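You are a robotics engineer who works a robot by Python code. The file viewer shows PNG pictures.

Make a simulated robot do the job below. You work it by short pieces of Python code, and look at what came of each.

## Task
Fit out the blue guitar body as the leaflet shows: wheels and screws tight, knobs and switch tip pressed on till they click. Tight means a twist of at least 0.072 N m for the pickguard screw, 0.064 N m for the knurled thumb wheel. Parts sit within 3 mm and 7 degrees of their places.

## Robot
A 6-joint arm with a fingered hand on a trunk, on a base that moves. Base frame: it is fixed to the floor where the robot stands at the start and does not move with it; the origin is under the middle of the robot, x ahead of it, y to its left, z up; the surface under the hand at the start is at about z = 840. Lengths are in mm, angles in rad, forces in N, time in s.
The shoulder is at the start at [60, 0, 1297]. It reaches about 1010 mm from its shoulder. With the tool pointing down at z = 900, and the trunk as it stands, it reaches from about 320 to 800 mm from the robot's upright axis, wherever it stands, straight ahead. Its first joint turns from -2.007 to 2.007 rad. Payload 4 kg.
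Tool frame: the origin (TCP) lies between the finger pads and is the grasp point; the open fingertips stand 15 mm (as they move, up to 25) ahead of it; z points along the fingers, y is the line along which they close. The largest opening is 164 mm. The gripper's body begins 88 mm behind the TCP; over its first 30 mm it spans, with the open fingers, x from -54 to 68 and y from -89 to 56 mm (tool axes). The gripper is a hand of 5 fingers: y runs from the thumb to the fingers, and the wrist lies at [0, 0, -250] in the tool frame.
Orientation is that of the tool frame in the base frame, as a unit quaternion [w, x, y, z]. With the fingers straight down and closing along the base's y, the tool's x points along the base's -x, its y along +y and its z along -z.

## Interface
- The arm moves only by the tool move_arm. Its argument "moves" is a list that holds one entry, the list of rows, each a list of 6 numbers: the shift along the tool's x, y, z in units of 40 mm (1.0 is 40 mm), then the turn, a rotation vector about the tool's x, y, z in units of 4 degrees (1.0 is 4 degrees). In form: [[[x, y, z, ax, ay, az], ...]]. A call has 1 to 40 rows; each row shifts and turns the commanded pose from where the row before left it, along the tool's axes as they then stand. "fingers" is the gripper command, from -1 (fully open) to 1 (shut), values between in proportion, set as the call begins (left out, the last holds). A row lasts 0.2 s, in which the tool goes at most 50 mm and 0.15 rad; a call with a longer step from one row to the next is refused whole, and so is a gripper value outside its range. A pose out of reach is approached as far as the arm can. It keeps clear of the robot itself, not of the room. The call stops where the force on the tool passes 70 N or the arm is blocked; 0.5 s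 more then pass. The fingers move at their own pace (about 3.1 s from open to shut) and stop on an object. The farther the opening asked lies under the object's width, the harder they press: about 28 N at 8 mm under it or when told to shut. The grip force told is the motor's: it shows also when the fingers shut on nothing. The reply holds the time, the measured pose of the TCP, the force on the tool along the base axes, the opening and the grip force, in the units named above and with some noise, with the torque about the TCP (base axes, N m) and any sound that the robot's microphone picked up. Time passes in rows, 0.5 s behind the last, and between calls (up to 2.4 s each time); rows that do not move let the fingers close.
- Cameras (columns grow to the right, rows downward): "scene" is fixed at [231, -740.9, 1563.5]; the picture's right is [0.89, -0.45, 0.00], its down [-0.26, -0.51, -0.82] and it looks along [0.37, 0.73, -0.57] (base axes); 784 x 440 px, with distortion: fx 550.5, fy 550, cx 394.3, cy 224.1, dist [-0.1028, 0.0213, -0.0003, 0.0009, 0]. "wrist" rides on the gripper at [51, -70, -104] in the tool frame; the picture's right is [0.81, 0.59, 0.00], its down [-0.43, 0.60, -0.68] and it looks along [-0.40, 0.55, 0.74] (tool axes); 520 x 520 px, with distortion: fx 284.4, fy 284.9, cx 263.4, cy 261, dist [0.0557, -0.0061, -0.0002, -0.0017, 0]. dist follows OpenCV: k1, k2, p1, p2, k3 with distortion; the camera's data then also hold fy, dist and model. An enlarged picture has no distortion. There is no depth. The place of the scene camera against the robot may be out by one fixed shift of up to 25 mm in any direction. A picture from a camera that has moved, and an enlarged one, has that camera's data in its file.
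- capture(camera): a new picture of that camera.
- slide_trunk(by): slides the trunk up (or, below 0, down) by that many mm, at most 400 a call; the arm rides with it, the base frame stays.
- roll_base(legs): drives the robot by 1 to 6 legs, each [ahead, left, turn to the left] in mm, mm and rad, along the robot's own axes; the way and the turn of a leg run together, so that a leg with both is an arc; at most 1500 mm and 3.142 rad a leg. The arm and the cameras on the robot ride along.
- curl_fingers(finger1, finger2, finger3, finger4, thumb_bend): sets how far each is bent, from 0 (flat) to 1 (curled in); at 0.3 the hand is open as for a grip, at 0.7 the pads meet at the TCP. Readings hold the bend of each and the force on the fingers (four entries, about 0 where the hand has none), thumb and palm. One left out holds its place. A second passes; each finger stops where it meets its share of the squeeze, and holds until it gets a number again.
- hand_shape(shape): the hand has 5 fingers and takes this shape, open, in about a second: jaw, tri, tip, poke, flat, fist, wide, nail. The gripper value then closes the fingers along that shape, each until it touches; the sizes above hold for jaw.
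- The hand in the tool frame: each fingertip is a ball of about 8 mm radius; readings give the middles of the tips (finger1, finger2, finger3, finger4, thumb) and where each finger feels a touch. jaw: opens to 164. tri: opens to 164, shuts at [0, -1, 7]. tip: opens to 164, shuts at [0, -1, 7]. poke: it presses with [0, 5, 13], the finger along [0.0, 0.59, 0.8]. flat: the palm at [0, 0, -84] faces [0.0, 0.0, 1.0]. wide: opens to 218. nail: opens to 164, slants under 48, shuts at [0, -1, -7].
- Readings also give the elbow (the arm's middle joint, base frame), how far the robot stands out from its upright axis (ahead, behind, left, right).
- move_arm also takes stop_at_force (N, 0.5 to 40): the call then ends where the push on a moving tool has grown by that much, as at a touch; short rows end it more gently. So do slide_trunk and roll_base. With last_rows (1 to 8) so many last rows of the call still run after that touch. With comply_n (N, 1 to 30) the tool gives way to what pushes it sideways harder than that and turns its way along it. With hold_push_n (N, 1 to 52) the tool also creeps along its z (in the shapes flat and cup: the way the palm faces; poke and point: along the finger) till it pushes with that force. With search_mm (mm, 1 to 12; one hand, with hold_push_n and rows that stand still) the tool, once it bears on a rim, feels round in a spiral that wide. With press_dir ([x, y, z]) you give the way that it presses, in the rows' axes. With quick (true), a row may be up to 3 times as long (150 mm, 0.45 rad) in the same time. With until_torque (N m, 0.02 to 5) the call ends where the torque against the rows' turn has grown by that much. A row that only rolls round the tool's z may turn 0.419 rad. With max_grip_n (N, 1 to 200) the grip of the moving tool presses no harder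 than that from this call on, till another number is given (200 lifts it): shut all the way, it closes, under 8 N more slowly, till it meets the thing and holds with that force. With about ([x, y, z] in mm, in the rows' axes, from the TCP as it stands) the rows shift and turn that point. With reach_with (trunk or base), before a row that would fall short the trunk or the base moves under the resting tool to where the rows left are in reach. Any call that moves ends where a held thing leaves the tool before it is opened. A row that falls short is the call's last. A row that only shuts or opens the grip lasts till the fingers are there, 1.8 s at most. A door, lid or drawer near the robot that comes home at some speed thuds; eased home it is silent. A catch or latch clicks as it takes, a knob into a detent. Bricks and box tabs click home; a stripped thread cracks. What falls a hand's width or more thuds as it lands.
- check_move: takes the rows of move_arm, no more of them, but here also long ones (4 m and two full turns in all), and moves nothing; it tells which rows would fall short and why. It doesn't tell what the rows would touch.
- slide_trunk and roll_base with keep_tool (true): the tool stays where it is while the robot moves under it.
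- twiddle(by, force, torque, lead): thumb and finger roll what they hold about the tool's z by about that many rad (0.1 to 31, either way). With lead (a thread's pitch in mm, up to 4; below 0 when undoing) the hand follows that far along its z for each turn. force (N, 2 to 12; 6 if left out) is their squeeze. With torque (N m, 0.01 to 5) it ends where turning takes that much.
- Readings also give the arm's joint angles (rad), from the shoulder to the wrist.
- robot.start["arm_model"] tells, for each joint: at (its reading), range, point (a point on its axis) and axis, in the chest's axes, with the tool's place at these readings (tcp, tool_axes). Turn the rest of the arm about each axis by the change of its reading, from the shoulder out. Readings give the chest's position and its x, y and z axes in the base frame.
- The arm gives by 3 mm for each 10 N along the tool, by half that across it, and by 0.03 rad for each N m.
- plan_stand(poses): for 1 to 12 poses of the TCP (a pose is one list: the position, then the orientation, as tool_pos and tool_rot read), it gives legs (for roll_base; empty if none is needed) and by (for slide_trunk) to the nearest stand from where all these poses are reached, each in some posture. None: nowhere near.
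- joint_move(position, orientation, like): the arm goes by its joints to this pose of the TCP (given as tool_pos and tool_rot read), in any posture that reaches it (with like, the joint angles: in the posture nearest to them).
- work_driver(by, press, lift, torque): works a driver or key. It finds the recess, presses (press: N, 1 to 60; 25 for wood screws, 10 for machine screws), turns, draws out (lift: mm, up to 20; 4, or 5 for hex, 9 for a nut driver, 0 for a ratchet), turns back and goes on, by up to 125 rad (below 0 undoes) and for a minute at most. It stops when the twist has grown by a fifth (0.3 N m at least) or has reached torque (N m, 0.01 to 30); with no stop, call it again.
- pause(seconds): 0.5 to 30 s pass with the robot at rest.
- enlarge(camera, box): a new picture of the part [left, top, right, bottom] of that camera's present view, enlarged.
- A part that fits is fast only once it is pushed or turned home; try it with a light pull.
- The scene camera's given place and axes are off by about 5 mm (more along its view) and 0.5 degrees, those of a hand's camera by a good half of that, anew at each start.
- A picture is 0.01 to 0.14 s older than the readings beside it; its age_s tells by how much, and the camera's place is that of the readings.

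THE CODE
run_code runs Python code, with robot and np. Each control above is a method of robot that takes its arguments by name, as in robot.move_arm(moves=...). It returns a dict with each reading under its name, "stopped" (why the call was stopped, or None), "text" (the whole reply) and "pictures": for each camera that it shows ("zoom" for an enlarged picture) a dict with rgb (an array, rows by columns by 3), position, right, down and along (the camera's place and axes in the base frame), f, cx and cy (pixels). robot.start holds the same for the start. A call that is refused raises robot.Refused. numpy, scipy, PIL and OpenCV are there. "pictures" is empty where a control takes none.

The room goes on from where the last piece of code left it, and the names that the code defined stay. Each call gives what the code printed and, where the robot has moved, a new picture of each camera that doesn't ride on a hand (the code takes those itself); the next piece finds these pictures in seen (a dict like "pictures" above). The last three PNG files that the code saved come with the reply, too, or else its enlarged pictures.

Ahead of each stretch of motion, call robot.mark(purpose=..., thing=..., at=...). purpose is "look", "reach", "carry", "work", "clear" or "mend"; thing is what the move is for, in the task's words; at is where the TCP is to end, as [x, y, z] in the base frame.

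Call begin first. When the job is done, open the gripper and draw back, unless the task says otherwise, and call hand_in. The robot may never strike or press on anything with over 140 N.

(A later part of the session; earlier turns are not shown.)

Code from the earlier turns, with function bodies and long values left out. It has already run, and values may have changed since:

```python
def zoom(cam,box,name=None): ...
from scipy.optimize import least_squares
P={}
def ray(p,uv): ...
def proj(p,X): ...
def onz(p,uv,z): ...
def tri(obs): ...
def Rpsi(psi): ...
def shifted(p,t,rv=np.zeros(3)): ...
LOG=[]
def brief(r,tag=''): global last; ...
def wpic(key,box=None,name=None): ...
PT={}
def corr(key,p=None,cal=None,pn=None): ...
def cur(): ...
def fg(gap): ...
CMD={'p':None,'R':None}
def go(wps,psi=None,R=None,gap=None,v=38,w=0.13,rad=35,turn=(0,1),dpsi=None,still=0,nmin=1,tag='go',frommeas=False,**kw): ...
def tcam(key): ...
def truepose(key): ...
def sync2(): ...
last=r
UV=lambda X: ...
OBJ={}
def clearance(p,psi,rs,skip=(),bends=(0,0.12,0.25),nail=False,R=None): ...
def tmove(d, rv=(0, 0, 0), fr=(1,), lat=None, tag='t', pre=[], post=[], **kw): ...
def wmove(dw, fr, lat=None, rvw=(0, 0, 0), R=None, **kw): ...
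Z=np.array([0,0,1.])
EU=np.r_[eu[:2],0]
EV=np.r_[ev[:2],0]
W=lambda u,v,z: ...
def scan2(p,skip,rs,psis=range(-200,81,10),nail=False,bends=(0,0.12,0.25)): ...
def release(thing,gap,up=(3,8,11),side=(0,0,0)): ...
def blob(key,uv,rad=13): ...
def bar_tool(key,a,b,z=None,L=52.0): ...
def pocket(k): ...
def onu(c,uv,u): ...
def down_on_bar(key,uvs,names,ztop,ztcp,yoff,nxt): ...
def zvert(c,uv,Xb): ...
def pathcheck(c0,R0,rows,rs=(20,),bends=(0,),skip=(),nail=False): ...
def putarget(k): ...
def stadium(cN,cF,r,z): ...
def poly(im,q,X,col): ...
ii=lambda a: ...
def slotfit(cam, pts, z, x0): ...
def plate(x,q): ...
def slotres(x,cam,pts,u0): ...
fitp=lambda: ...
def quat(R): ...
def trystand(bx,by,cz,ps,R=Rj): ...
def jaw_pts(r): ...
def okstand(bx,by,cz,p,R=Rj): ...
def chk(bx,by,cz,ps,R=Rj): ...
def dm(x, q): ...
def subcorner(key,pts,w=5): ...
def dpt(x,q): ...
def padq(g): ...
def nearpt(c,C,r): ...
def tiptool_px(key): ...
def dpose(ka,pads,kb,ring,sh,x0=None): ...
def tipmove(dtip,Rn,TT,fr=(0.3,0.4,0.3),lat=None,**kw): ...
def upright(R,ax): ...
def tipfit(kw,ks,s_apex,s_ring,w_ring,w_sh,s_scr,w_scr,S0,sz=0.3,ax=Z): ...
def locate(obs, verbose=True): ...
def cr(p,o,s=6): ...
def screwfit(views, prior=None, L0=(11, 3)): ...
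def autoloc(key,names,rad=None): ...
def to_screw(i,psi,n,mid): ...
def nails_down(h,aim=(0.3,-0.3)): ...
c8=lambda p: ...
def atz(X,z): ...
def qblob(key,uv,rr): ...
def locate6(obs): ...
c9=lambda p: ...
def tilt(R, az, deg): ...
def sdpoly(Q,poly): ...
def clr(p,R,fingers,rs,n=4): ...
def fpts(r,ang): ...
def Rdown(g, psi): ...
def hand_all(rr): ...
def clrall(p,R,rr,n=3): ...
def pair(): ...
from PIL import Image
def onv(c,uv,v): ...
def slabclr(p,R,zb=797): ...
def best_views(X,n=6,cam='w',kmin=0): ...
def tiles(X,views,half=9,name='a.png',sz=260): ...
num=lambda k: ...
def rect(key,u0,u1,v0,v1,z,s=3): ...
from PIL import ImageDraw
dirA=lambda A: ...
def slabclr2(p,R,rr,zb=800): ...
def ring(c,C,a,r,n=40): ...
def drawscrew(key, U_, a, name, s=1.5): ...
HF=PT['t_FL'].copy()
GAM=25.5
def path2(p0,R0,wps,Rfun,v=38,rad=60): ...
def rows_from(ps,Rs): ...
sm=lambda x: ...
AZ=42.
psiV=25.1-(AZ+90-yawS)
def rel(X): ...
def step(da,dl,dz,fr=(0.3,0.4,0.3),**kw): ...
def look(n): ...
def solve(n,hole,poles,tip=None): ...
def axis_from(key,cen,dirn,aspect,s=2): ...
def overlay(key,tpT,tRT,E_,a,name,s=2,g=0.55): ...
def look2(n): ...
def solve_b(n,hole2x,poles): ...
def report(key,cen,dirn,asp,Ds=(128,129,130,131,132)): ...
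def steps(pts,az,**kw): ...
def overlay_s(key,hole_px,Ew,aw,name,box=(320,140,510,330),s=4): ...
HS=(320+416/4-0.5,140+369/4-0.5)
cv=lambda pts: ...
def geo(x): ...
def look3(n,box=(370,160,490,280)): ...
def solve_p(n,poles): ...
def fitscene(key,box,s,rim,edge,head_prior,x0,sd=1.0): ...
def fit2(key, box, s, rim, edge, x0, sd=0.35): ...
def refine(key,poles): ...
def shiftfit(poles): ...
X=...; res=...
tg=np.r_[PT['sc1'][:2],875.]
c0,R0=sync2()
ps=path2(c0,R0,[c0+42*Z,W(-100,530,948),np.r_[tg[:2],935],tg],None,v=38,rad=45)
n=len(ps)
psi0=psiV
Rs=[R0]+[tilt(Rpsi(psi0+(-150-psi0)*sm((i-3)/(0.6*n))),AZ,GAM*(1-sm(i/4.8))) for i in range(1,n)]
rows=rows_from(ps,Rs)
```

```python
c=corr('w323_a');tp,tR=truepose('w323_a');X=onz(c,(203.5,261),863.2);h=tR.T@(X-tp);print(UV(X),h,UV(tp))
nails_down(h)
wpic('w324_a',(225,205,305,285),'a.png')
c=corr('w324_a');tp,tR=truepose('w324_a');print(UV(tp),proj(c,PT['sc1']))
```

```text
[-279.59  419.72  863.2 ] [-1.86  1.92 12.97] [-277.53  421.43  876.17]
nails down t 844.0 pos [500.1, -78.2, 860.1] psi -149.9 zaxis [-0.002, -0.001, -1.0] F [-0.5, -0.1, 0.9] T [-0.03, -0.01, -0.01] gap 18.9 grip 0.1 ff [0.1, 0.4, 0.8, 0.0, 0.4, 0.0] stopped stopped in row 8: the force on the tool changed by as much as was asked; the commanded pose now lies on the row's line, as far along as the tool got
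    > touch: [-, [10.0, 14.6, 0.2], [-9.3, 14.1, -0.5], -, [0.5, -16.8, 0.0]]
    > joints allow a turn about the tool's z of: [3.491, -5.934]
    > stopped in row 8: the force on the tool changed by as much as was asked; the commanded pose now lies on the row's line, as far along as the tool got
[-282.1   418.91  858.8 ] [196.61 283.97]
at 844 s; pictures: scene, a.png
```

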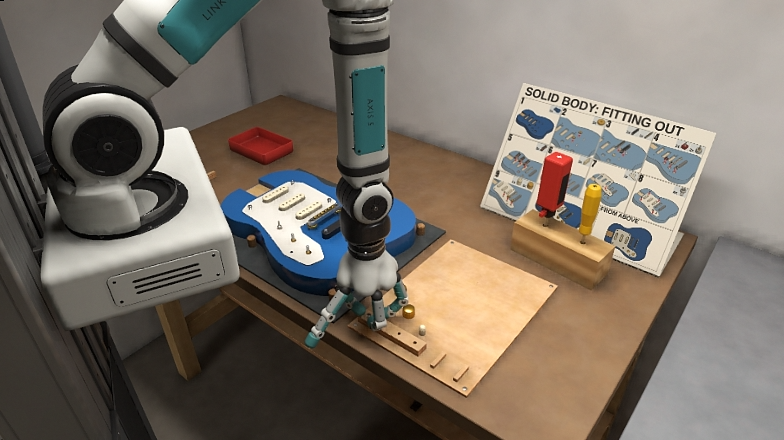

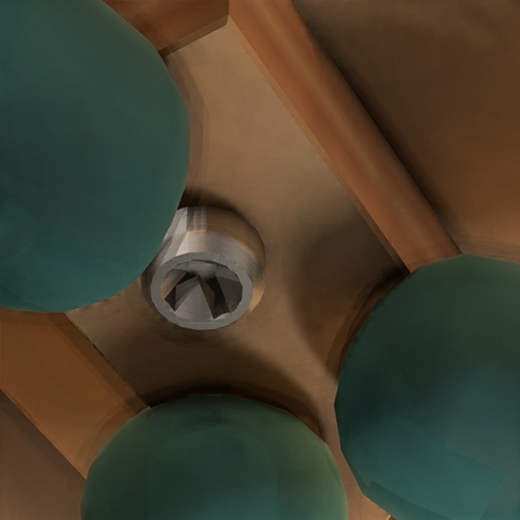

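```python
def head_in_tool(key,uv,z=-4.5):
    t=tcam(key);d=ray(t,uv);o=np.array(t['position']);return o+d*((z-o[2])/d[2])
print(head_in_tool('w324_a',(201,290)))
for k,uv in(('w238_a',None),('w247_a',None)):
    print(k,P[k]['cx'],P[k]['cy'],P[k]['f'])
v=[(s,k,uv) for s,k,uv in best_views(PT['sc3'],8)+best_views(PT['sc2'],8) if k in('w238_a','w247_a')]
for i,(tag,r) in enumerate(LOG[236:272]): print(236+i,tag,r['tool_pos'],r['finger_gap'],r['finger forces'])
```

```text
[ 1.39 -1.98 -4.5 ]
w238_a 279.3 323.1 1645.6
w247_a 279.3 323.1 1645.6
236 insert [906.6, -47.3, 977.0] 43.8 [24.6, 19.5, 19.7, 23.2, 29.6, 6.8]
237 off [830.7, -68.7, 1103.4] 77.2 [0.0, 0.1, 0.0, 0.0, 0.0, 0.0]
238 shape [830.6, -68.7, 1103.6] 158.1 [0.1, 0.0, 0.0, 0.0, 0.1, 0.1]
239 over screw [542.3, -169.5, 876.6] 18.6 [0.0, 0.1, 0.0, 0.0, 0.0, 0.0]
240 nails down [544.2, -168.0, 861.1] 18.7 [0.0, 0.2, 0.7, 0.0, 1.1, 0.1]
241 pinch [543.9, -168.4, 861.5] 3.6 [0.1, 0.0, 4.5, 0.1, 5.0, 0.0]
242 lift [546.8, -168.0, 885.6] 3.6 [0.0, 0.0, 4.5, 0.0, 3.3, 0.1]
243 flat [544.0, -168.4, 886.1] 91.5 [0.0, 0.0, 3.8, 0.0, 2.7, 0.0]
244 carry [387.6, 317.2, 913.9] 98.7 [0.0, 0.1, 2.7, 0.0, 2.5, 0.1]
245 near [388.6, 318.4, 905.2] 98.7 [0.0, 0.0, 2.7, 0.1, 2.4, 0.0]
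246 in [388.9, 318.7, 904.7] 98.7 [0.0, 0.0, 2.5, 0.1, 2.6, 0.0]
247 shift [388.1, 316.0, 907.6] 98.7 [0.1, 0.0, 2.6, 0.0, 2.5, 0.0]
248 in [389.5, 316.7, 899.8] 98.6 [0.0, 0.1, 0.0, 0.0, 1.3, 0.1]
249 open [389.6, 318.0, 922.9] 19.5 [0.1, 0.0, 0.0, 0.1, 0.0, 0.0]
250 over screw [531.2, -134.9, 877.4] 19.5 [0.0, 0.0, 0.0, 0.0, 0.0, 0.1]
251 nails down [530.7, -138.6, 860.5] 19.3 [0.1, 0.0, 0.1, 0.0, 0.0, 0.1]
252 pinch [530.7, -138.6, 860.8] 6.8 [0.0, 0.0, 1.7, 0.0, 0.9, 0.0]
253 flat [529.0, -138.0, 860.0] 100.3 [0.1, 0.0, 3.3, 0.0, 4.2, 0.0]
254 centre [531.1, -137.1, 861.3] 5.2 [0.0, 0.1, 5.2, 0.0, 4.5, 0.1]
255 lift [530.0, -136.8, 885.7] 4.7 [0.1, 2.7, 4.2, 0.0, 3.2, 0.1]
256 flat [529.6, -136.7, 886.0] 87.0 [0.0, 4.1, 5.3, 0.1, 3.5, 0.0]
257 carry [556.2, 262.3, 927.5] 88.0 [0.0, 4.1, 5.0, 0.1, 3.4, 0.1]
258 near [557.6, 264.4, 908.9] 88.0 [0.1, 4.1, 5.1, 0.1, 3.3, 0.0]
259 in [555.6, 263.8, 900.9] 92.6 [0.1, 0.0, 8.8, 0.1, 3.1, 0.0]
260 open [555.1, 263.1, 923.6] 12.2 [0.0, 0.0, 0.1, 0.0, 0.0, 0.0]
261 over screw [514.0, -105.6, 878.1] 19.1 [0.1, 0.0, 0.1, 0.2, 0.0, 0.0]
262 nails down [513.7, -106.1, 860.4] 19.8 [0.0, 0.0, 0.1, 0.0, 0.0, 0.1]
263 pinch [514.4, -105.7, 861.9] 3.4 [0.0, 3.7, 7.7, 0.0, 6.0, 0.1]
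264 flat [514.2, -105.6, 861.8] 92.1 [0.1, 4.0, 3.7, 0.0, 5.3, 0.1]
265 carry [513.2, 12.5, 950.5] 91.8 [0.0, 0.1, 0.0, 0.1, 0.1, 0.0]
266 curl [511.9, 13.7, 949.7] 70.8 [0.0, 0.0, 0.0, 0.0, 0.1, 0.0]
267 over [531.2, -25.3, 931.3] 13.4 [0.1, 0.0, 0.0, 0.0, 0.1, 0.0]
268 wait [531.2, -25.1, 931.4] 50.3 [0.1, 0.0, 0.0, 0.1, 0.1, 0.0]
269 curl [531.2, -25.1, 931.4] 47.6 [0.0, 0.1, 0.0, 0.1, 0.0, 0.0]
270 over [532.2, -20.1, 873.3] 44.9 [0.0, 0.1, 0.0, 0.1, 0.0, 0.0]
271 thumb [532.1, -20.1, 873.4] 47.2 [0.0, 0.1, 0.0, 0.1, 0.1, 0.0]
at 844 s; pictures: none, as the robot has not moved
```

```python
r=tmove((1.1,-1.8,0),fr=(0.4,0.4,0.2),tag='centre')
wpic('w325_a',(225,205,305,285),'a.png')
```

```text
centre t 845.0 pos [500.2, -75.4, 860.7] psi -149.7 zaxis [-0.002, -0.001, -1.0] F [-0.7, -0.6, 2.0] T [0.0, -0.03, 0.0] gap 18.9 grip 0.2 ff [0.0, 0.6, 0.4, 0.0, 1.2, 0.0] stopped None
    > touch: [-, [9.8, 14.3, -0.1], [-9.8, 14.9, -0.2], -, [0.7, -13.3, -0.9]]
    > joints allow a turn about the tool's z of: [3.491, -5.934]
at 845 s; pictures: scene, a.png
```

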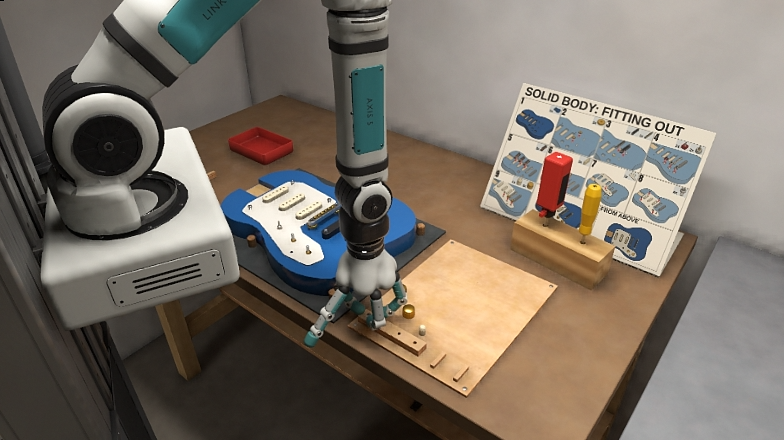

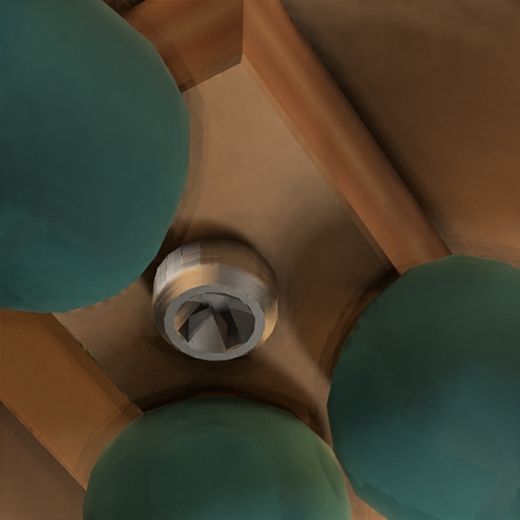

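```python
print(head_in_tool('w325_a',(214,323)))
robot.mark(purpose='reach',thing='pickguard screw',at=[float(a) for a in cur()[0]])
CMD['p']=None
r=brief(robot.move_arm(moves=[[[0.]*6]*6],fingers=1,max_grip_n=6,hold_push_n=3),'pinch')
print(last['fingertips'])
wpic('w326_a',(225,205,305,285),'a.png');P['s326']=zoom('scene',(352,303,392,327),'b.png')
```

```text
[ 0.29  1.01 -4.5 ]
pinch t 847.0 pos [500.6, -75.2, 860.9] psi -149.9 zaxis [-0.002, -0.001, -1.0] F [0.7, 0.2, 2.6] T [0.02, -0.01, 0.02] gap 4.4 grip 5.3 ff [0.2, 3.7, 3.9, 0.0, 4.2, 0.1] stopped None
    > mean force: [0.03, 0.23, 2.93]
    > touch: [-, [1.4, 4.9, -3.3], [-2.0, 4.9, -4.4], -, [-1.0, -4.1, -3.3]]
    > joints allow a turn about the tool's z of: [3.491, -5.934]
[[100.2, -31.7, -0.9], [6.7, 8.1, -7.9], [-6.4, 8.1, -6.2], [-100.9, -32.8, -0.2], [0.5, -8.5, -7.4]]
at 847 s; pictures: scene, a.png, b.png
```

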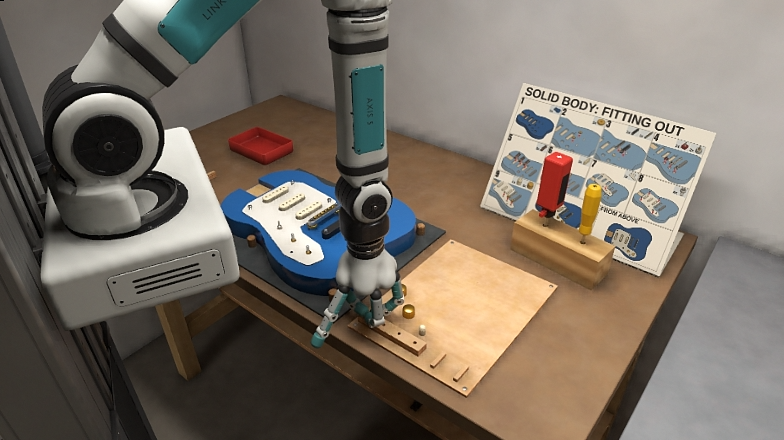

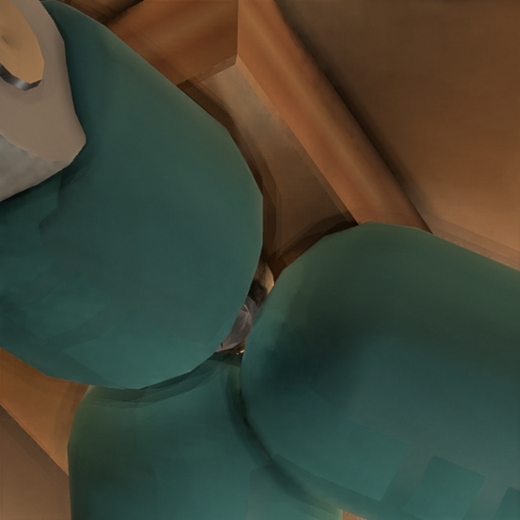

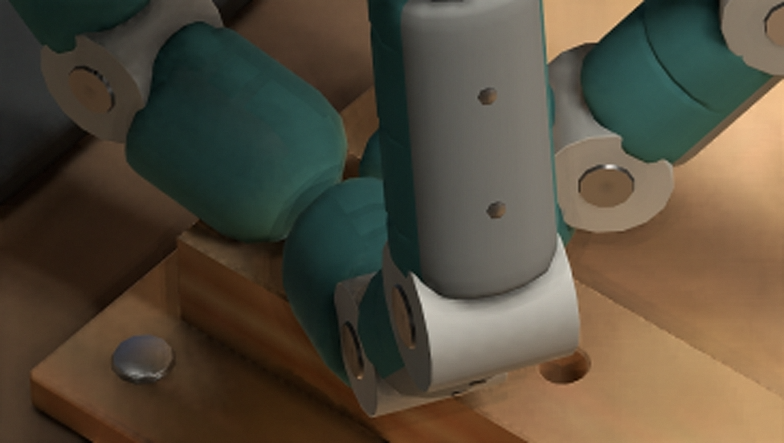

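```python
robot.mark(purpose='carry',thing='pickguard screw',at=[float(a) for a in np.r_[PT['h_NR'][:2],900]])
fr=np.array([1.5,2.5,3.5,4.5,6,5,3.])
r=wmove((0,0,26),fr/fr.sum(),tag='lift')
print(last['fingertips'])
wpic('w327_a',(235,195,295,255),'a.png');P['s327']=zoom('scene',(352,295,392,319),'b.png')
```

```text
lift t 848.9 pos [499.5, -74.7, 887.2] psi -149.9 zaxis [-0.001, 0.002, -1.0] F [-1.2, -0.1, -0.7] T [-0.02, -0.02, 0.03] gap 3.4 grip 6.1 ff [0.0, 3.4, 4.0, 0.0, 4.2, 0.0] stopped None
    > touch: [-, [2.4, 5.1, -2.2], [-3.3, 5.5, -2.1], -, [-1.1, -3.7, -0.6]]
    > joints allow a turn about the tool's z of: [2.269, -4.363]
[[88.8, -29.0, 5.4], [5.8, 6.9, -8.2], [-5.6, 7.6, -7.1], [-91.6, -29.9, 3.8], [0.5, -8.5, -7.4]]
at 849 s; pictures: scene, a.png, b.png
```

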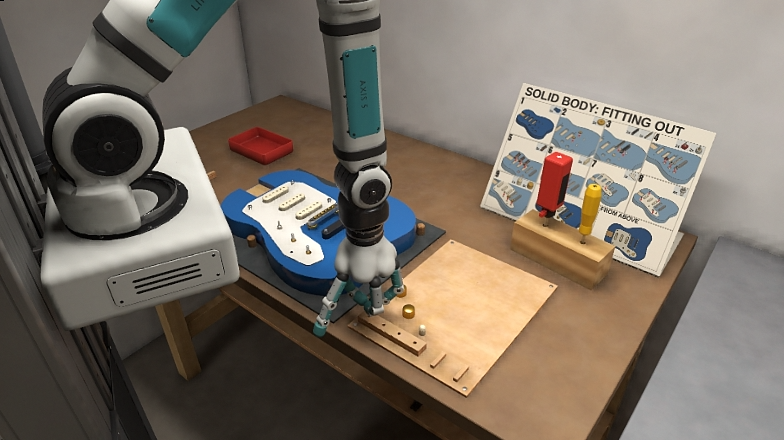

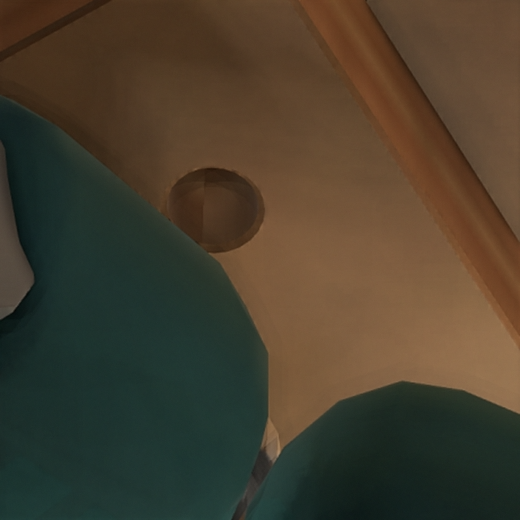

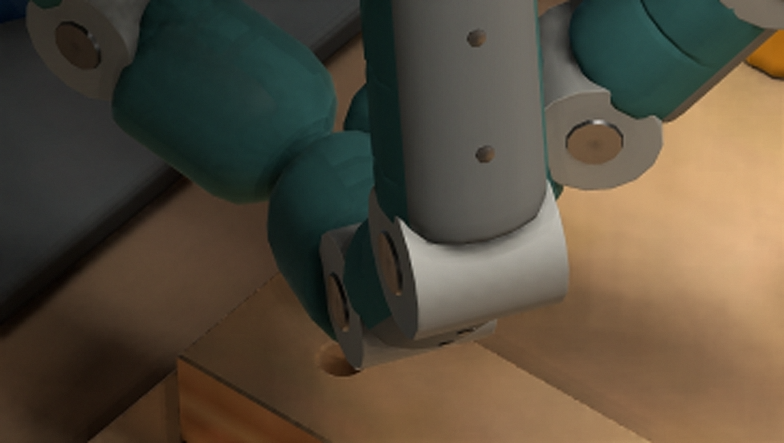

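```python
brief(robot.curl_fingers(finger1=0,finger4=0),'idle up');print(last['fingertips'],last['bend'])
pN=np.r_[PT['h_NR'][:2],899.]
for bd in(0,0.1,0.2): print(bd);scan2(pN,('plate','body'),(10.3,14.5),psis=range(-135,-95,5),nail=True,bends=(bd,))
```

```text
idle up t 849.9 pos [499.7, -75.2, 887.2] psi -149.9 zaxis [-0.001, 0.002, -1.0] F [-0.3, 0.2, 0.0] T [0.02, 0.05, -0.01] gap 86.3 grip 5.1 ff [0.0, 3.3, 3.3, 0.0, 3.8, 0.1] stopped None
    > mean force: [-0.06, -0.27, 0.07]
    > touch: [-, [2.3, 5.2, -2.9], [-3.1, 5.4, -2.7], -, [-0.2, -4.7, -1.0]]
[[97.1, -31.6, -1.6], [5.8, 6.9, -8.2], [-8.0, 8.1, -6.9], [-96.4, -31.1, 0.7], [0.5, -8.5, -7.4]] [0.19, 0.74, 0.74, 0.2, 0.64]
0
[(-135, 'puA', -0.6), (-130, 'puA', -0.6), (-125, 'puA', 4.7), (-120, 'potB', 7.9), (-115, 'potB', 5.6), (-110, 'potB', 3.3), (-105, 'potB', 1.2), (-100, 'potB', -0.7)]
0.1
[(-135, 'puA', -4.1), (-130, 'puA', -1.6), (-125, 'plate', 4.3), (-120, 'plate', 4.3), (-115, 'plate', 4.3), (-110, 'potB', 3.3), (-105, 'potB', 1.2), (-100, 'potB', -0.7)]
0.2
[(-135, 'plate', -1.1), (-130, 'plate', -1.1), (-125, 'plate', -1.1), (-120, 'plate', -1.1), (-115, 'plate', -1.1), (-110, 'switch', -2.8), (-105, 'plate', -1.1), (-100, 'plate', -1.1)]
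at 850 s; pictures: scene
```

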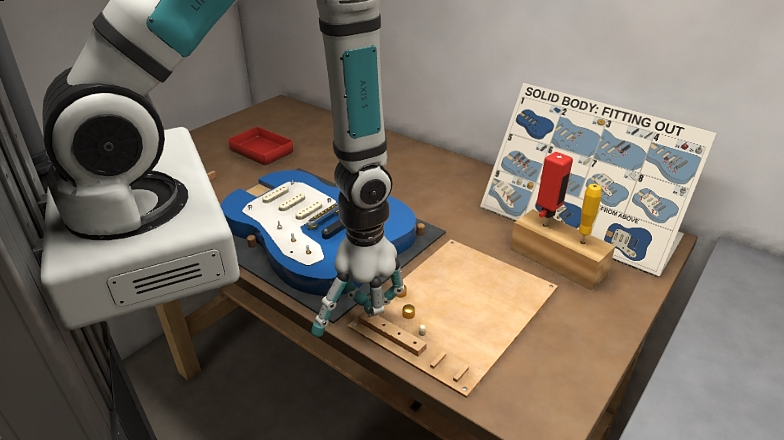

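```python
brief(robot.curl_fingers(finger1=0,finger4=0),'idle up');print(last['fingertips'],last['bend'])
c0,R0=sync2()
ok=min(last['finger forces'][i] for i in(1,2,4))>1.5
if ok:
    tg=np.r_[PT['h_NR'][:2],912.5]
    robot.mark(purpose='carry',thing='pickguard screw',at=[float(a) for a in np.r_[PT['h_NR'][:2],900]])
    r=go([np.r_[c0[:2],935],W(-170,448,940),np.r_[tg[:2],938],tg],psi=-114,v=30,rad=35,turn=(0.2,0.8),tag='carry')
    print(last['fingertips'],last['bend'])
    wpic('w328',None,'a.png');wpic('w328_a',(235,195,295,255),'c.png');P['s328']=zoom('scene',(280,240,310,258),'b.png')
```

```text
idle up t 850.8 pos [499.7, -75.2, 887.2] psi -149.9 zaxis [-0.001, 0.002, -1.0] F [-1.0, 0.5, 0.4] T [-0.02, 0.03, 0.0] gap 96.5 grip 5.2 ff [0.0, 3.3, 3.3, 0.0, 3.8, 0.0] stopped None
    > mean force: [-0.17, -0.1, -0.01]
    > touch: [-, [2.1, 4.7, -3.0], [-2.3, 4.8, -3.0], -, [-0.6, -3.9, -0.9]]
[[107.8, -34.8, -7.6], [5.8, 6.9, -8.2], [-8.0, 8.1, -6.9], [-103.7, -33.8, -3.9], [0.5, -8.5, -7.4]] [0.11, 0.74, 0.74, 0.15, 0.64]
carry t 853.5 pos [423.7, 123.3, 912.8] psi -113.9 zaxis [-0.002, -0.004, -1.0] F [0.6, 1.3, 0.5] T [0.04, 0.01, 0.02] gap 97.7 grip 5.1 ff [0.0, 3.3, 3.2, 0.0, 3.7, 0.0] stopped None
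    > touch: [-, [1.7, 5.3, -2.7], [-3.3, 5.1, -3.1], -, [-1.1, -3.9, -1.1]]
    > joints allow a turn about the tool's z of: [1.92, -4.189]
    err [-0.06 -1.73  0.3 ]
[[110.3, -35.5, -8.8], [5.8, 6.9, -8.2], [-8.0, 8.1, -6.9], [-105.1, -33.5, -4.9], [0.5, -8.5, -7.4]] [0.09, 0.74, 0.74, 0.13, 0.64]
at 854 s; pictures: scene, a.png, c.png, b.png
```

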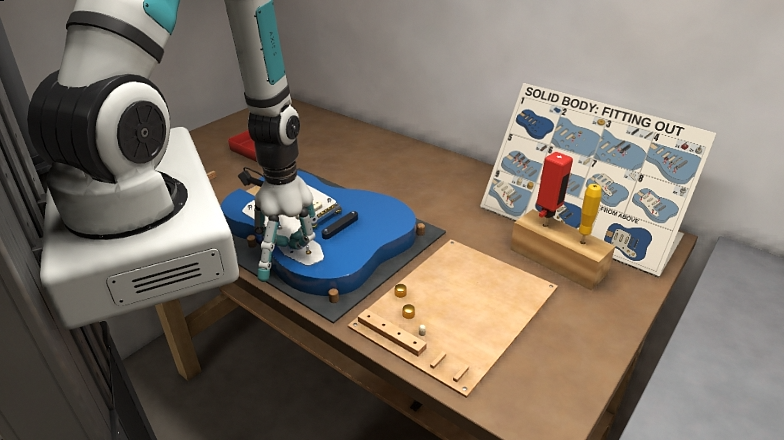

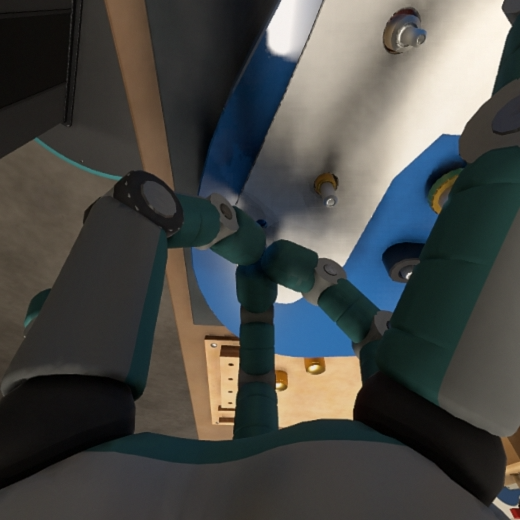

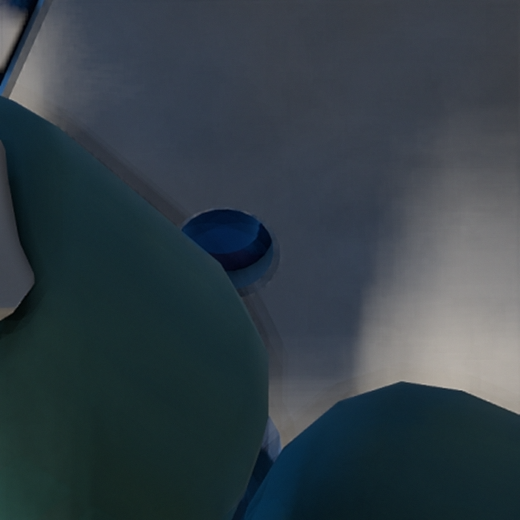

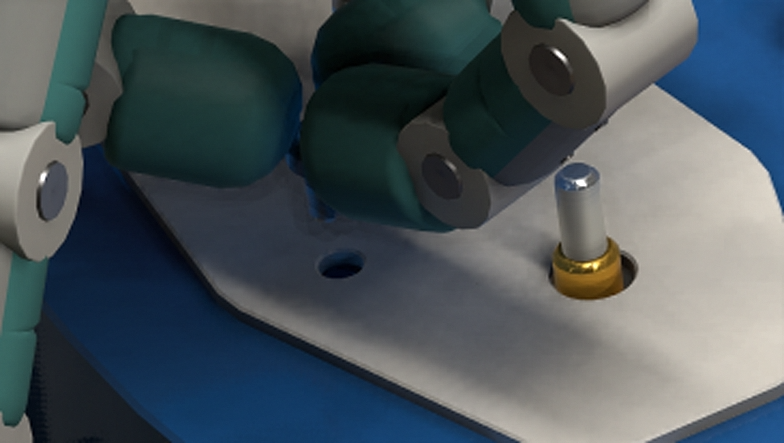

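```python
import inspect
print({k:np.round(UV(v),1).tolist() for k,v in PT.items() if k[:2] in('h_','t_')})
print(last['text'])
```

```text
{'h_FR': [2.9, 615.4, 888.5], 'h_NR': [-66.5, 436.8, 888.5], 'h_FL': [125.9, 618.3, 888.5], 'h_NL': [121.7, 487.7, 888.5], 't_FR': [3.4, 614.6, 890.9], 't_NR': [-65.8, 436.0, 890.9], 't_FL': [126.3, 617.3, 890.9], 't_NL': [122.2, 486.6, 890.9]}
t: 853.5
tool_pos: [423.7, 123.3, 912.8]
tool_rot: [0.001, 0.838, 0.545, -0.002]
wrist_force: [0.6, 1.3, 0.5]
wrist_torque: [0.04, 0.01, 0.02]
finger_gap: 97.7
finger_force: 5.1
shape: fingers
bend: [0.09, 0.74, 0.74, 0.13, 0.64]
finger forces: [0.0, 3.3, 3.2, 0.0, 3.7, 0.0]
fingertips: [[110.3, -35.5, -8.8], [5.8, 6.9, -8.2], [-8.0, 8.1, -6.9], [-105.1, -33.5, -4.9], [0.5, -8.5, -7.4]]
touch: [-, [1.7, 5.3, -2.7], [-3.3, 5.1, -3.1], -, [-1.1, -3.9, -1.1]]
joint angles: [-0.731, 0.646, 0.0, 2.382, 0.003, 0.113, 1.148]
elbow: [362.3, 66.5, 1561.1]
joints allow a turn about the tool's z of: [1.92, -4.189]
trunk travel left (down, up): [-831.0, 159.0]
robot x, y, heading: [118.1, -97.7, 0.005]
stands out: [371.0, 331.0, 347.0, 308.0]
chest position: [121.0, -96.3, 1301.9]
chest axes: [[1.0, 0.0019, -0.001], [-0.0019, 1.0, -0.002], [0.001, 0.002, 1.0]]
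at 854 s; pictures: none, as the robot has not moved
```

```python
wpic('w329',(235,195,295,255),'w329.png')
P['s329']=zoom('scene',(284,240,306,256),'s329.png')
wpic('w329f',None,'w329f.png')
tp,tR=truepose('w329');print('tp',UV(tp),tR[:,2])
for k in('h_NR','t_NR'):
    print(k,proj(corr('w329'),PT[k]),proj(corr('s329'),PT[k]))
print('tip pred',proj(corr('w329'),tp+tR@np.array([0,0,12.5])),proj(corr('s329'),tp+tR@np.array([0,0,12.5])))
print(P['s329']['rgb'].shape,P['w329']['rgb'].shape)
```

```text
tp [-66.63 436.01 910.95] [-0. -0. -1.]
h_NR [207.6 218.9] [341.12 292.82]
t_NR [194.93 229.82] [330.8  279.28]
tip pred [190.68 316.44] [328.81 236.2 ]
(443, 784, 3) (520, 520, 3)
at 854 s; pictures: w329.png, s329.png, w329f.png
```

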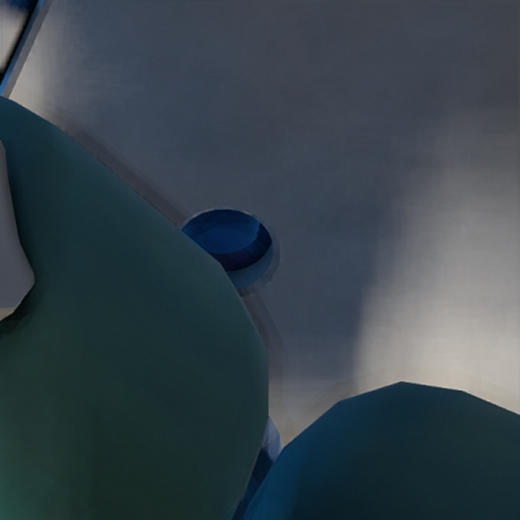

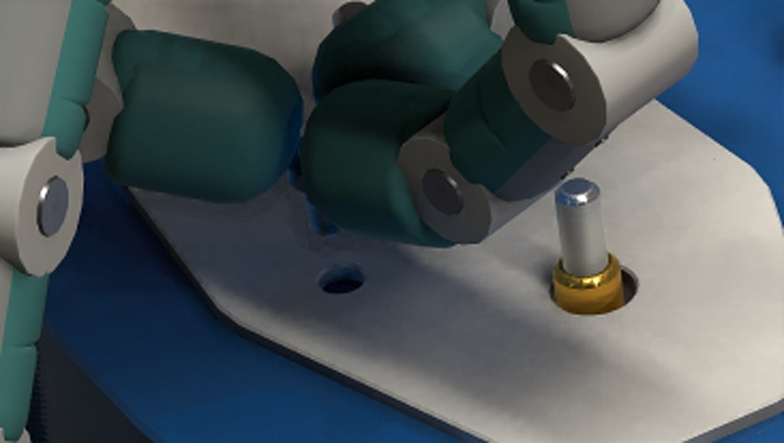

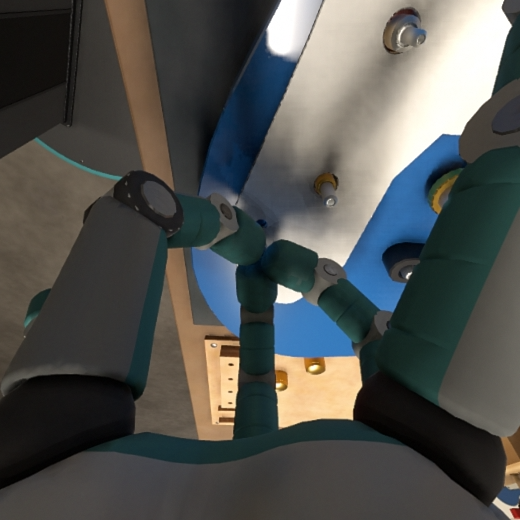

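```python
P['s329b']=zoom('scene',(288,245,299,253),None)
im=Image.fromarray(P['s329b']['rgb']);a=np.asarray(im).astype(float)
a=np.clip((a/255)**0.55*255*1.2,0,255).astype(np.uint8);Image.fromarray(a).save('s329b.png')
print(a.shape)
wpic('w329b',(300,160,360,220),'w329b.png')
a=np.asarray(P['w329']['rgb']).astype(float)[170:330,150:310]
a=np.clip((a/255)**0.6*255*1.5,0,255).astype(np.uint8);Image.fromarray(a).resize((800,800),Image.BICUBIC).save('w329c.png')
print([k for k in PT])
```

```text
(443, 784, 3)
['brF', 'brN', 'h_FR', 'nNE', 'nNW', 'nSE', 'nSW', 'postF', 'sc1', 'sc2', 'sc3', 'sc4', 'studF', 'studN', 'tlF', 'tlN', 'wh1', 'wh2', 'pot1T', 'pot2T', 'swT', 'tipT', 'colF', 'colN', 'held1', 'k3FL', 'k3FR', 'postN', 'held2', 'whF0', 'wh1b', 'held3', 'held4', 'whN0', 'h_NR', 'k3NL', 'potA', 'c1a', 'c1b', 'c2a', 'c2b', 'c3a', 'c3b', 'p1a', 'p1b', 'p2a', 'p2b', 'p3a', 'p3b', 'p3c1', 'p3c2', 'p3c3', 'swc1', 'swc2', 'swc3', 'h_FL', 'k1FL', 'k1FR', 'k2FL', 'k2FR', 'k2NL', 'k2NR', 'potB', 'swFL', 'swFR', 'swNL', 'swNR', 'h_NL', 'hbF', 'hbN', 'nkNI', 'nkNO', 'ubF', 'ubN', 'cbF', 'cbN', 'k3NR', 'wF', 'wN', 'thN', 'thN2', 'lsA', 'lsB', 'lsC', 'lsD', 'swT2', 'bxNR', 'swT3', 'swT4', 'bpNL', 'bpNR', 'poN', 'bp2NL', 'bp2NR', 'po2N', 'k1NL', 'k1NR', 'bp3FR', 'po3N', 'plAN', 'plAF', 'plBN', 'plBF', 'plCN', 'plCF', 'cv1F', 'cv1N', 'd2a', 'd2b', 'cv2N', 'd3a', 'd3b', 'cv3F', 'cv3N', 'pAT', 'gFL', 'gNL', 'cBN', 'cBF', 'cCN', 'cCF', 'cAN', 'cAF', 'cB2', 't_FR', 't_NR', 't_FL', 't_NL', 'dtop', 'dhole', 'pA0', 'pA1', 'pA2', 'pA3', 'pA4', 'pA5', 'pB0', 'pB1', 'pB2', 'pB3', 'pB4', 'pB5', 'pC0', 'pC1', 'pC5', 'pC2', 'pC3', 'pC4', 'hNL']
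at 854 s; pictures: s329b.png, w329b.png, w329c.png
```

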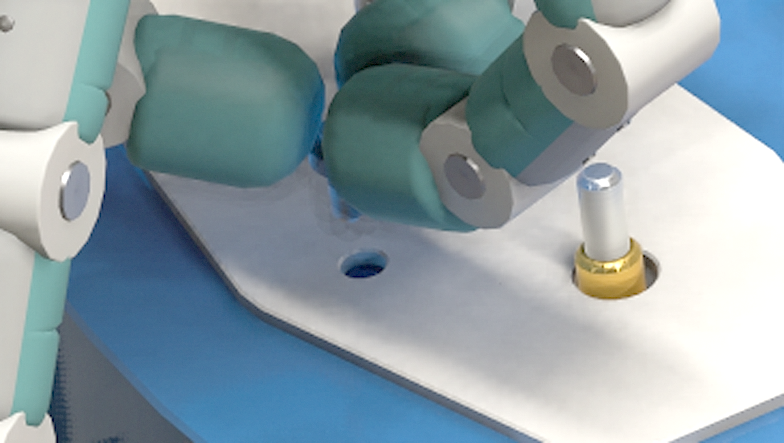

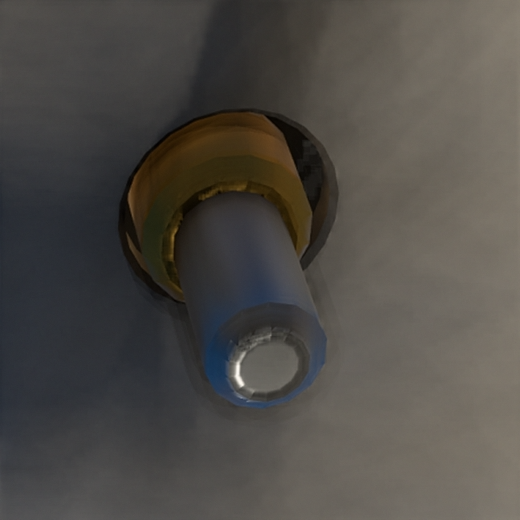

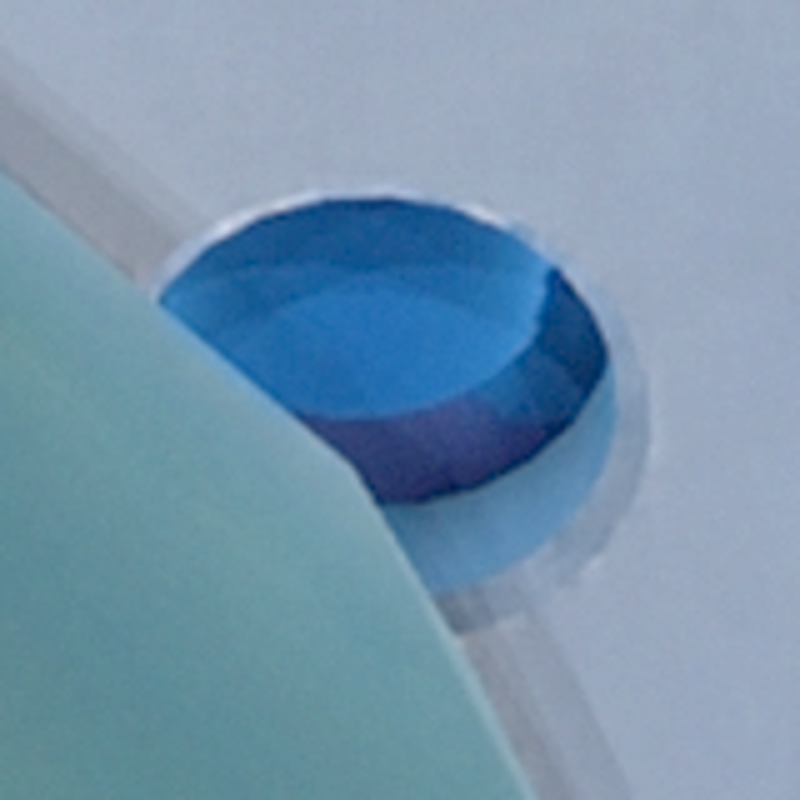

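```python
def fitNR(kw,wh,kp,wp,ks,sh,sp,st,L=12.5):
    cw,cp,cs=corr(kw),corr(kp),corr(ks);tp,tR=truepose(kw);tp2,_=truepose(kp)
    cp=shifted(cp,tp-tp2,np.zeros(3))
    def res(x):
        s=x[:3];H=W(x[3],x[4],891.3);Bp=W(x[5],x[6],907.7);e=x[7:10];ss=x[10:13]
        c1,c2,c3=shifted(cw,s,np.zeros(3)),shifted(cp,s,np.zeros(3)),shifted(cs,ss,np.zeros(3))
        o=[(proj(c1,H)-wh)/2,(proj(c2,Bp)-wp)/3,(proj(c3,H)-sh)/1.5,(proj(c3,Bp)-sp)/1.5,(proj(c3,tp+s+tR@e)-st)/np.array([2,3]),s/1.2,(x[3:5]-[-66.3,436.5])/0.8,(x[5:7]-[-94.5,455.8])/0.6,(e-[0,0,L])/np.array([0.8,0.8,0.7]),ss/0.7]
        return np.concatenate(o)
    s=least_squares(res,[0,0,0,-66,436,-94.5,455.8,0,0,L,0,0,0]);x=s.x
    H=W(x[3],x[4],891.3);E=tp+x[:3]+tR@x[7:10]
    print('shift',x[:3],'hole',x[3:5],'pot',x[5:7],'end tool',x[7:10],'ss',x[10:],'res',np.abs(s.fun).max())
    print('TCP',UV(tp+x[:3]),'hole in tool',tR.T@(H-tp-x[:3]),'hole-end base',H-E,'uv',UV(H-E));return H-E
d=fitNR('w329',(227,248),'w329b',(270,364),'s329b',(362,264),(599,175),(345,211))
```

```text
shift [ -1.64 -18.71  14.42] hole [-86.54 429.18] pot [-77.37 462.93] end tool [-0.3  -2.15 12.37] ss [ 0.16 -2.46  1.03] res 56.8550658616914
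TCP [-82.87 426.59 925.37] hole in tool [-0.36  4.45 34.07] hole-end base [  6.    -2.79 -21.7 ] uv [ -5.07   4.25 -21.7 ]
at 854 s; pictures: none, as the robot has not moved
```

```python
print(proj(corr('w329b'),W(-41.4,465.4,907.7)),proj(corr('s329b'),W(-94.5,455.8,907.7)))
def fitNR(kw,wh,kp,wp,ks,sh,sp,st,L=12.5):
    cw,cp,cs=corr(kw),corr(kp),corr(ks);tp,tR=truepose(kw);tp2,_=truepose(kp)
    cp=shifted(cp,tp-tp2,np.zeros(3))
    def res(x):
        s=x[:3];H=W(x[3],x[4],891.3);Bp=W(-94.5,455.8,907.7);Ap=W(x[5],x[6],907.7);e=x[7:10];ss=x[10:13]
        c1,c2,c3=shifted(cw,s,np.zeros(3)),shifted(cp,s,np.zeros(3)),shifted(cs,ss,np.zeros(3))
        o=[(proj(c1,H)-wh)/2,(proj(c2,Ap)-wp)/4,(proj(c3,H)-sh)/1.5,(proj(c3,Bp)-sp)/4,(proj(c3,tp+s+tR@e)-st)/np.array([2,3]),s/1.2,(x[3:5]-[-66.3,436.5])/0.8,(x[5:7]-[-41.4,465.4])/0.6,(e-[0,0,L])/np.array([0.8,0.8,0.7]),ss/0.7]
        return np.concatenate(o)
    s=least_squares(res,[0,0,0,-66,436,-41.4,465.4,0,0,L,0,0,0]);x=s.x
    H=W(x[3],x[4],891.3);E=tp+x[:3]+tR@x[7:10]
    print('shift',x[:3],'hole',x[3:5],'pot',x[5:7],'end tool',x[7:10],'ss',x[10:],'res',np.abs(s.fun).max())
    print('TCP',UV(tp+x[:3]),'hole in tool',tR.T@(H-tp-x[:3]),'hole-end base',H-E,'uv',UV(H-E));return H-E
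d=fitNR('w329',(227,248),'w329b',(270,364),'s329b',(362,264),(599,175),(345,211))
for z in(18.5,19.5,20.5,21.5):print(z,head_in_tool('w329',(227,248),z))
```

```text
[256.95 360.33] [601.42 171.86]
shift [-1.19  0.13  1.04] hole [-66.75 437.01] pot [-41.5  465.39] end tool [ 0.65  0.6  11.96] ss [0.21 0.16 0.28] res 0.9920210510865872
TCP [-66.   434.99 911.99] hole in tool [ 1.09  1.88 20.69] hole-end base [ 1.34 -0.14 -8.73] uv [-0.69  1.16 -8.73]
18.5 [ 2.04  0.68 18.5 ]
19.5 [ 1.61  1.24 19.5 ]
20.5 [ 1.19  1.8  20.5 ]
21.5 [ 0.77  2.35 21.5 ]
at 854 s; pictures: none, as the robot has not moved
```

```python
c0,R0=sync2()
robot.mark(purpose='carry',thing='pickguard screw',at=[float(a) for a in c0+R0@np.array([0.7,1.6,14])])
r=tmove((0.7,1.6,5.5),fr=(0.4,0.4,0.2),lat=(0.6,0.4),post=[[0.]*6]*2,stop_at_force=2.5)
wpic('w330',(235,195,295,255),'w330.png');wpic('w330b',(300,160,360,220),'w330b.png')
P['s330']=zoom('scene',(288,245,299,253),None)
def gam(key,name,g=0.55,k=1.2,crop=None,s=1):
    a=np.asarray(P[key]['rgb']).astype(float)
    if crop: a=a[crop[1]:crop[3],crop[0]:crop[2]]
    a=np.clip((a/255)**g*255*k,0,255).astype(np.uint8);im=Image.fromarray(a);im.resize((int(im.width*s),int(im.height*s)),Image.BICUBIC).save(name)
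gam('s330','s330.png',crop=(260,150,460,310),s=4)
```

```text
t t 854.7 pos [426.1, 122.8, 906.8] psi -114.0 zaxis [-0.003, -0.002, -1.0] F [-0.1, -0.7, -0.2] T [0.01, -0.01, 0.01] gap 97.7 grip 4.5 ff [0.0, 3.1, 3.2, 0.0, 3.7, 0.0] stopped None
    > mean force: [-0.21, -0.01, -0.13]
    > touch: [-, [1.9, 5.3, -2.2], [-3.7, 4.7, -2.5], -, [-1.1, -4.6, -0.8]]
    > joints allow a turn about the tool's z of: [1.92, -4.189]
at 855 s; pictures: scene, w330.png, w330b.png, s330.png
```

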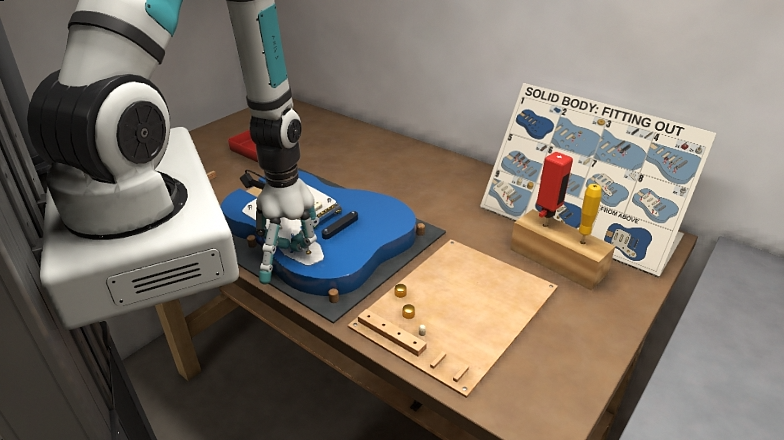

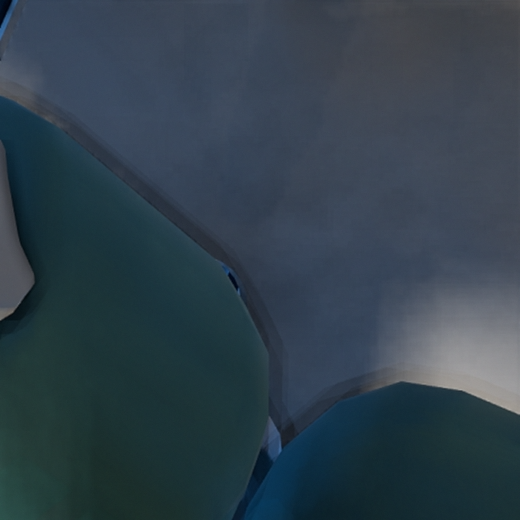

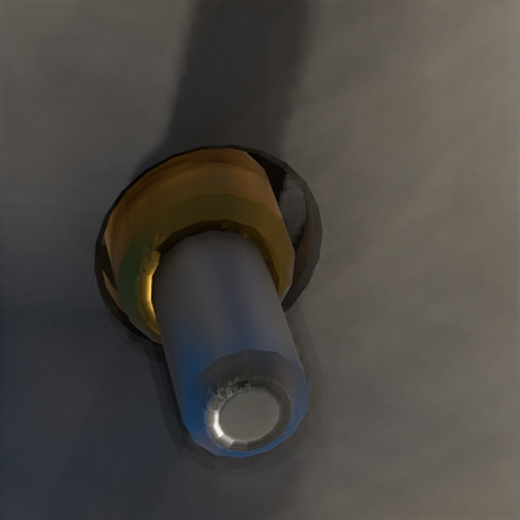

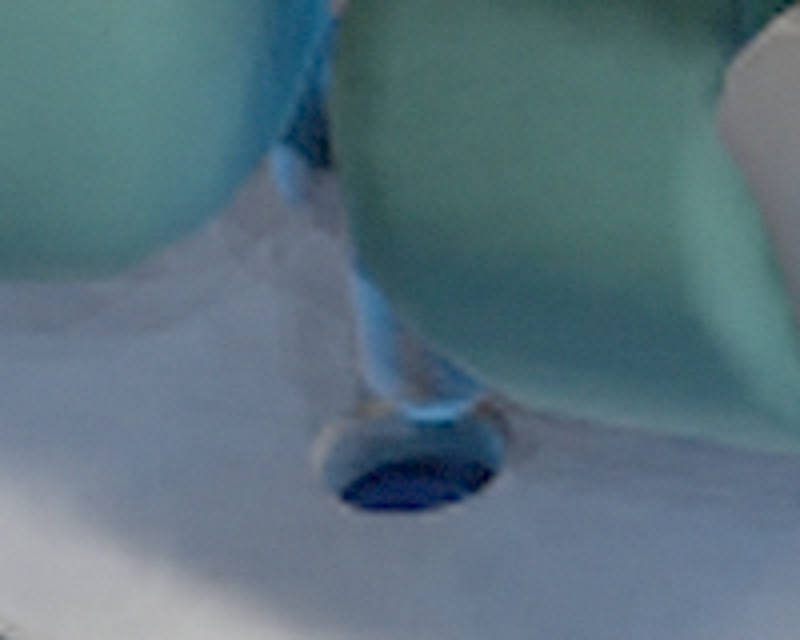

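```python
tp,tR=truepose('w330b')
cp=corr('w330b');cs=shifted(corr('s330'),np.array([.21,.16,.28]),np.zeros(3))
H=W(-66.7,437.0,891.3)
def res(x):
    s=x[:3];e=x[3:6]
    return np.r_[(proj(shifted(cp,s,np.zeros(3)),W(-41.5,465.39,907.7))-(249,416))/3,(proj(cs,tp+s+tR@e)-(367,247.5))/np.array([1.5,2]),s/1.2,(e-[0.6,0.6,12])/np.array([.6,.6,.6])]
s=least_squares(res,[0,0,0,0,0,12]);E=tp+s.x[:3]+tR@s.x[3:]
print(s.x,UV(tp+s.x[:3]),'end',UV(E),'need',UV(H-E),H-E,'tool',tR.T@(H-E))
print('hole in tool',tR.T@(H-tp-s.x[:3]))
cw=shifted(corr('w330'),tp+s.x[:3]-truepose('w330')[0],np.zeros(3))
im=Image.fromarray(P['w330']['rgb']);dd=ImageDraw.Draw(im);t=np.linspace(0,6.3,40)
dd.line([tuple(q) for q in proj(cw,H+3*(np.outer(np.cos(t),EU)+np.outer(np.sin(t),EV)))],fill=(255,0,0));im.crop((130,200,330,400)).resize((800,800),Image.BICUBIC).save('a.png')
```

```text
[-0.78  0.02  0.6   0.65  0.4  11.88] [-66.99 437.36 905.21] end [-66.88 438.09 893.32] need [ 0.18 -1.09 -2.02] [-1.06 -0.3  -2.02] tool [-0.7  -0.85  2.02]
hole in tool [-0.05 -0.45 13.91]
at 855 s; pictures: a.png
```

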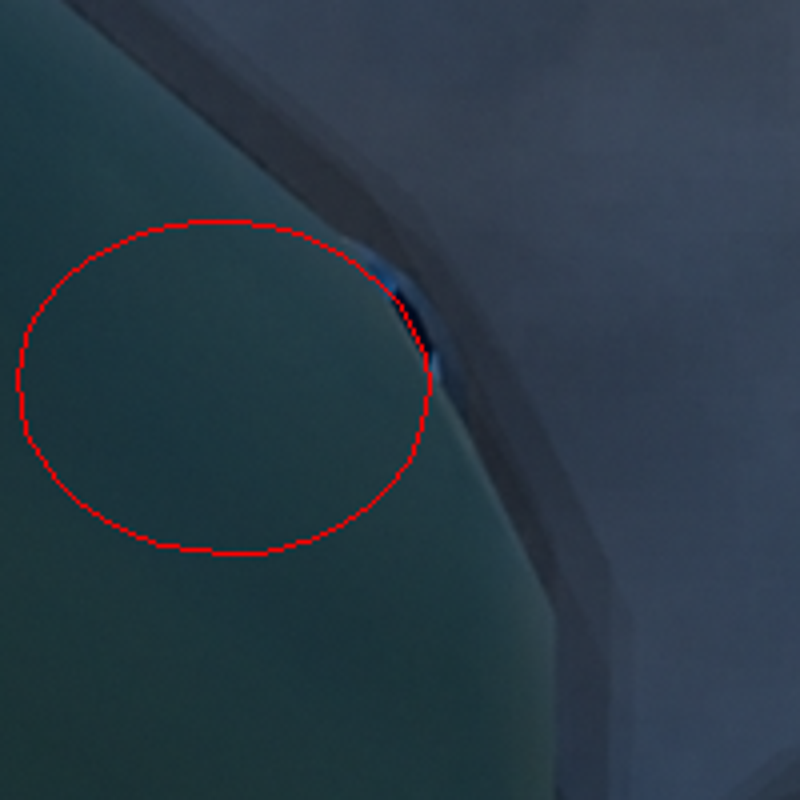

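```python
r=tmove((-0.5,-0.6,9.5),fr=(0.08,0.12,0.12,0.12,0.12,0.11,0.11,0.11,0.11),lat=(0.6,0.4),post=[[0.]*6]*2,stop_at_force=2.5)
wpic('w331b',(300,160,360,220),None)
P['s331']=zoom('scene',(288,245,299,253),None)
gam('s331','s331.png',crop=(260,150,460,310),s=4)
print(r['fingertips'],UV(truepose('w331b')[0]))
```

```text
t t 856.4 pos [425.7, 123.7, 902.8] psi -114.1 zaxis [0.001, 0.003, -1.0] F [-0.3, 0.8, -0.1] T [-0.01, 0.02, 0.0] gap 99.7 grip 4.5 ff [0.1, 2.3, 3.4, 0.0, 3.0, 0.0] stopped stopped in row 6: the force on the tool changed by as much as was asked; the commanded pose now lies on the row's line, as far along as the tool got
    > touch: [-, [1.0, 3.8, -3.6], [-2.6, 3.4, -1.9], -, [-0.6, -2.5, -0.7]]
    > joints allow a turn about the tool's z of: [1.92, -4.189]
    > stopped in row 6: the force on the tool changed by as much as was asked; the commanded pose now lies on the row's line, as far along as the tool got
[[110.8, -36.6, -10.3], [4.3, 6.4, -8.3], [-5.9, 8.5, -7.6], [-106.6, -35.5, -6.4], [0.5, -8.2, -7.7]] [-68.09 436.99 900.74]
at 856 s; pictures: scene, s331.png
```

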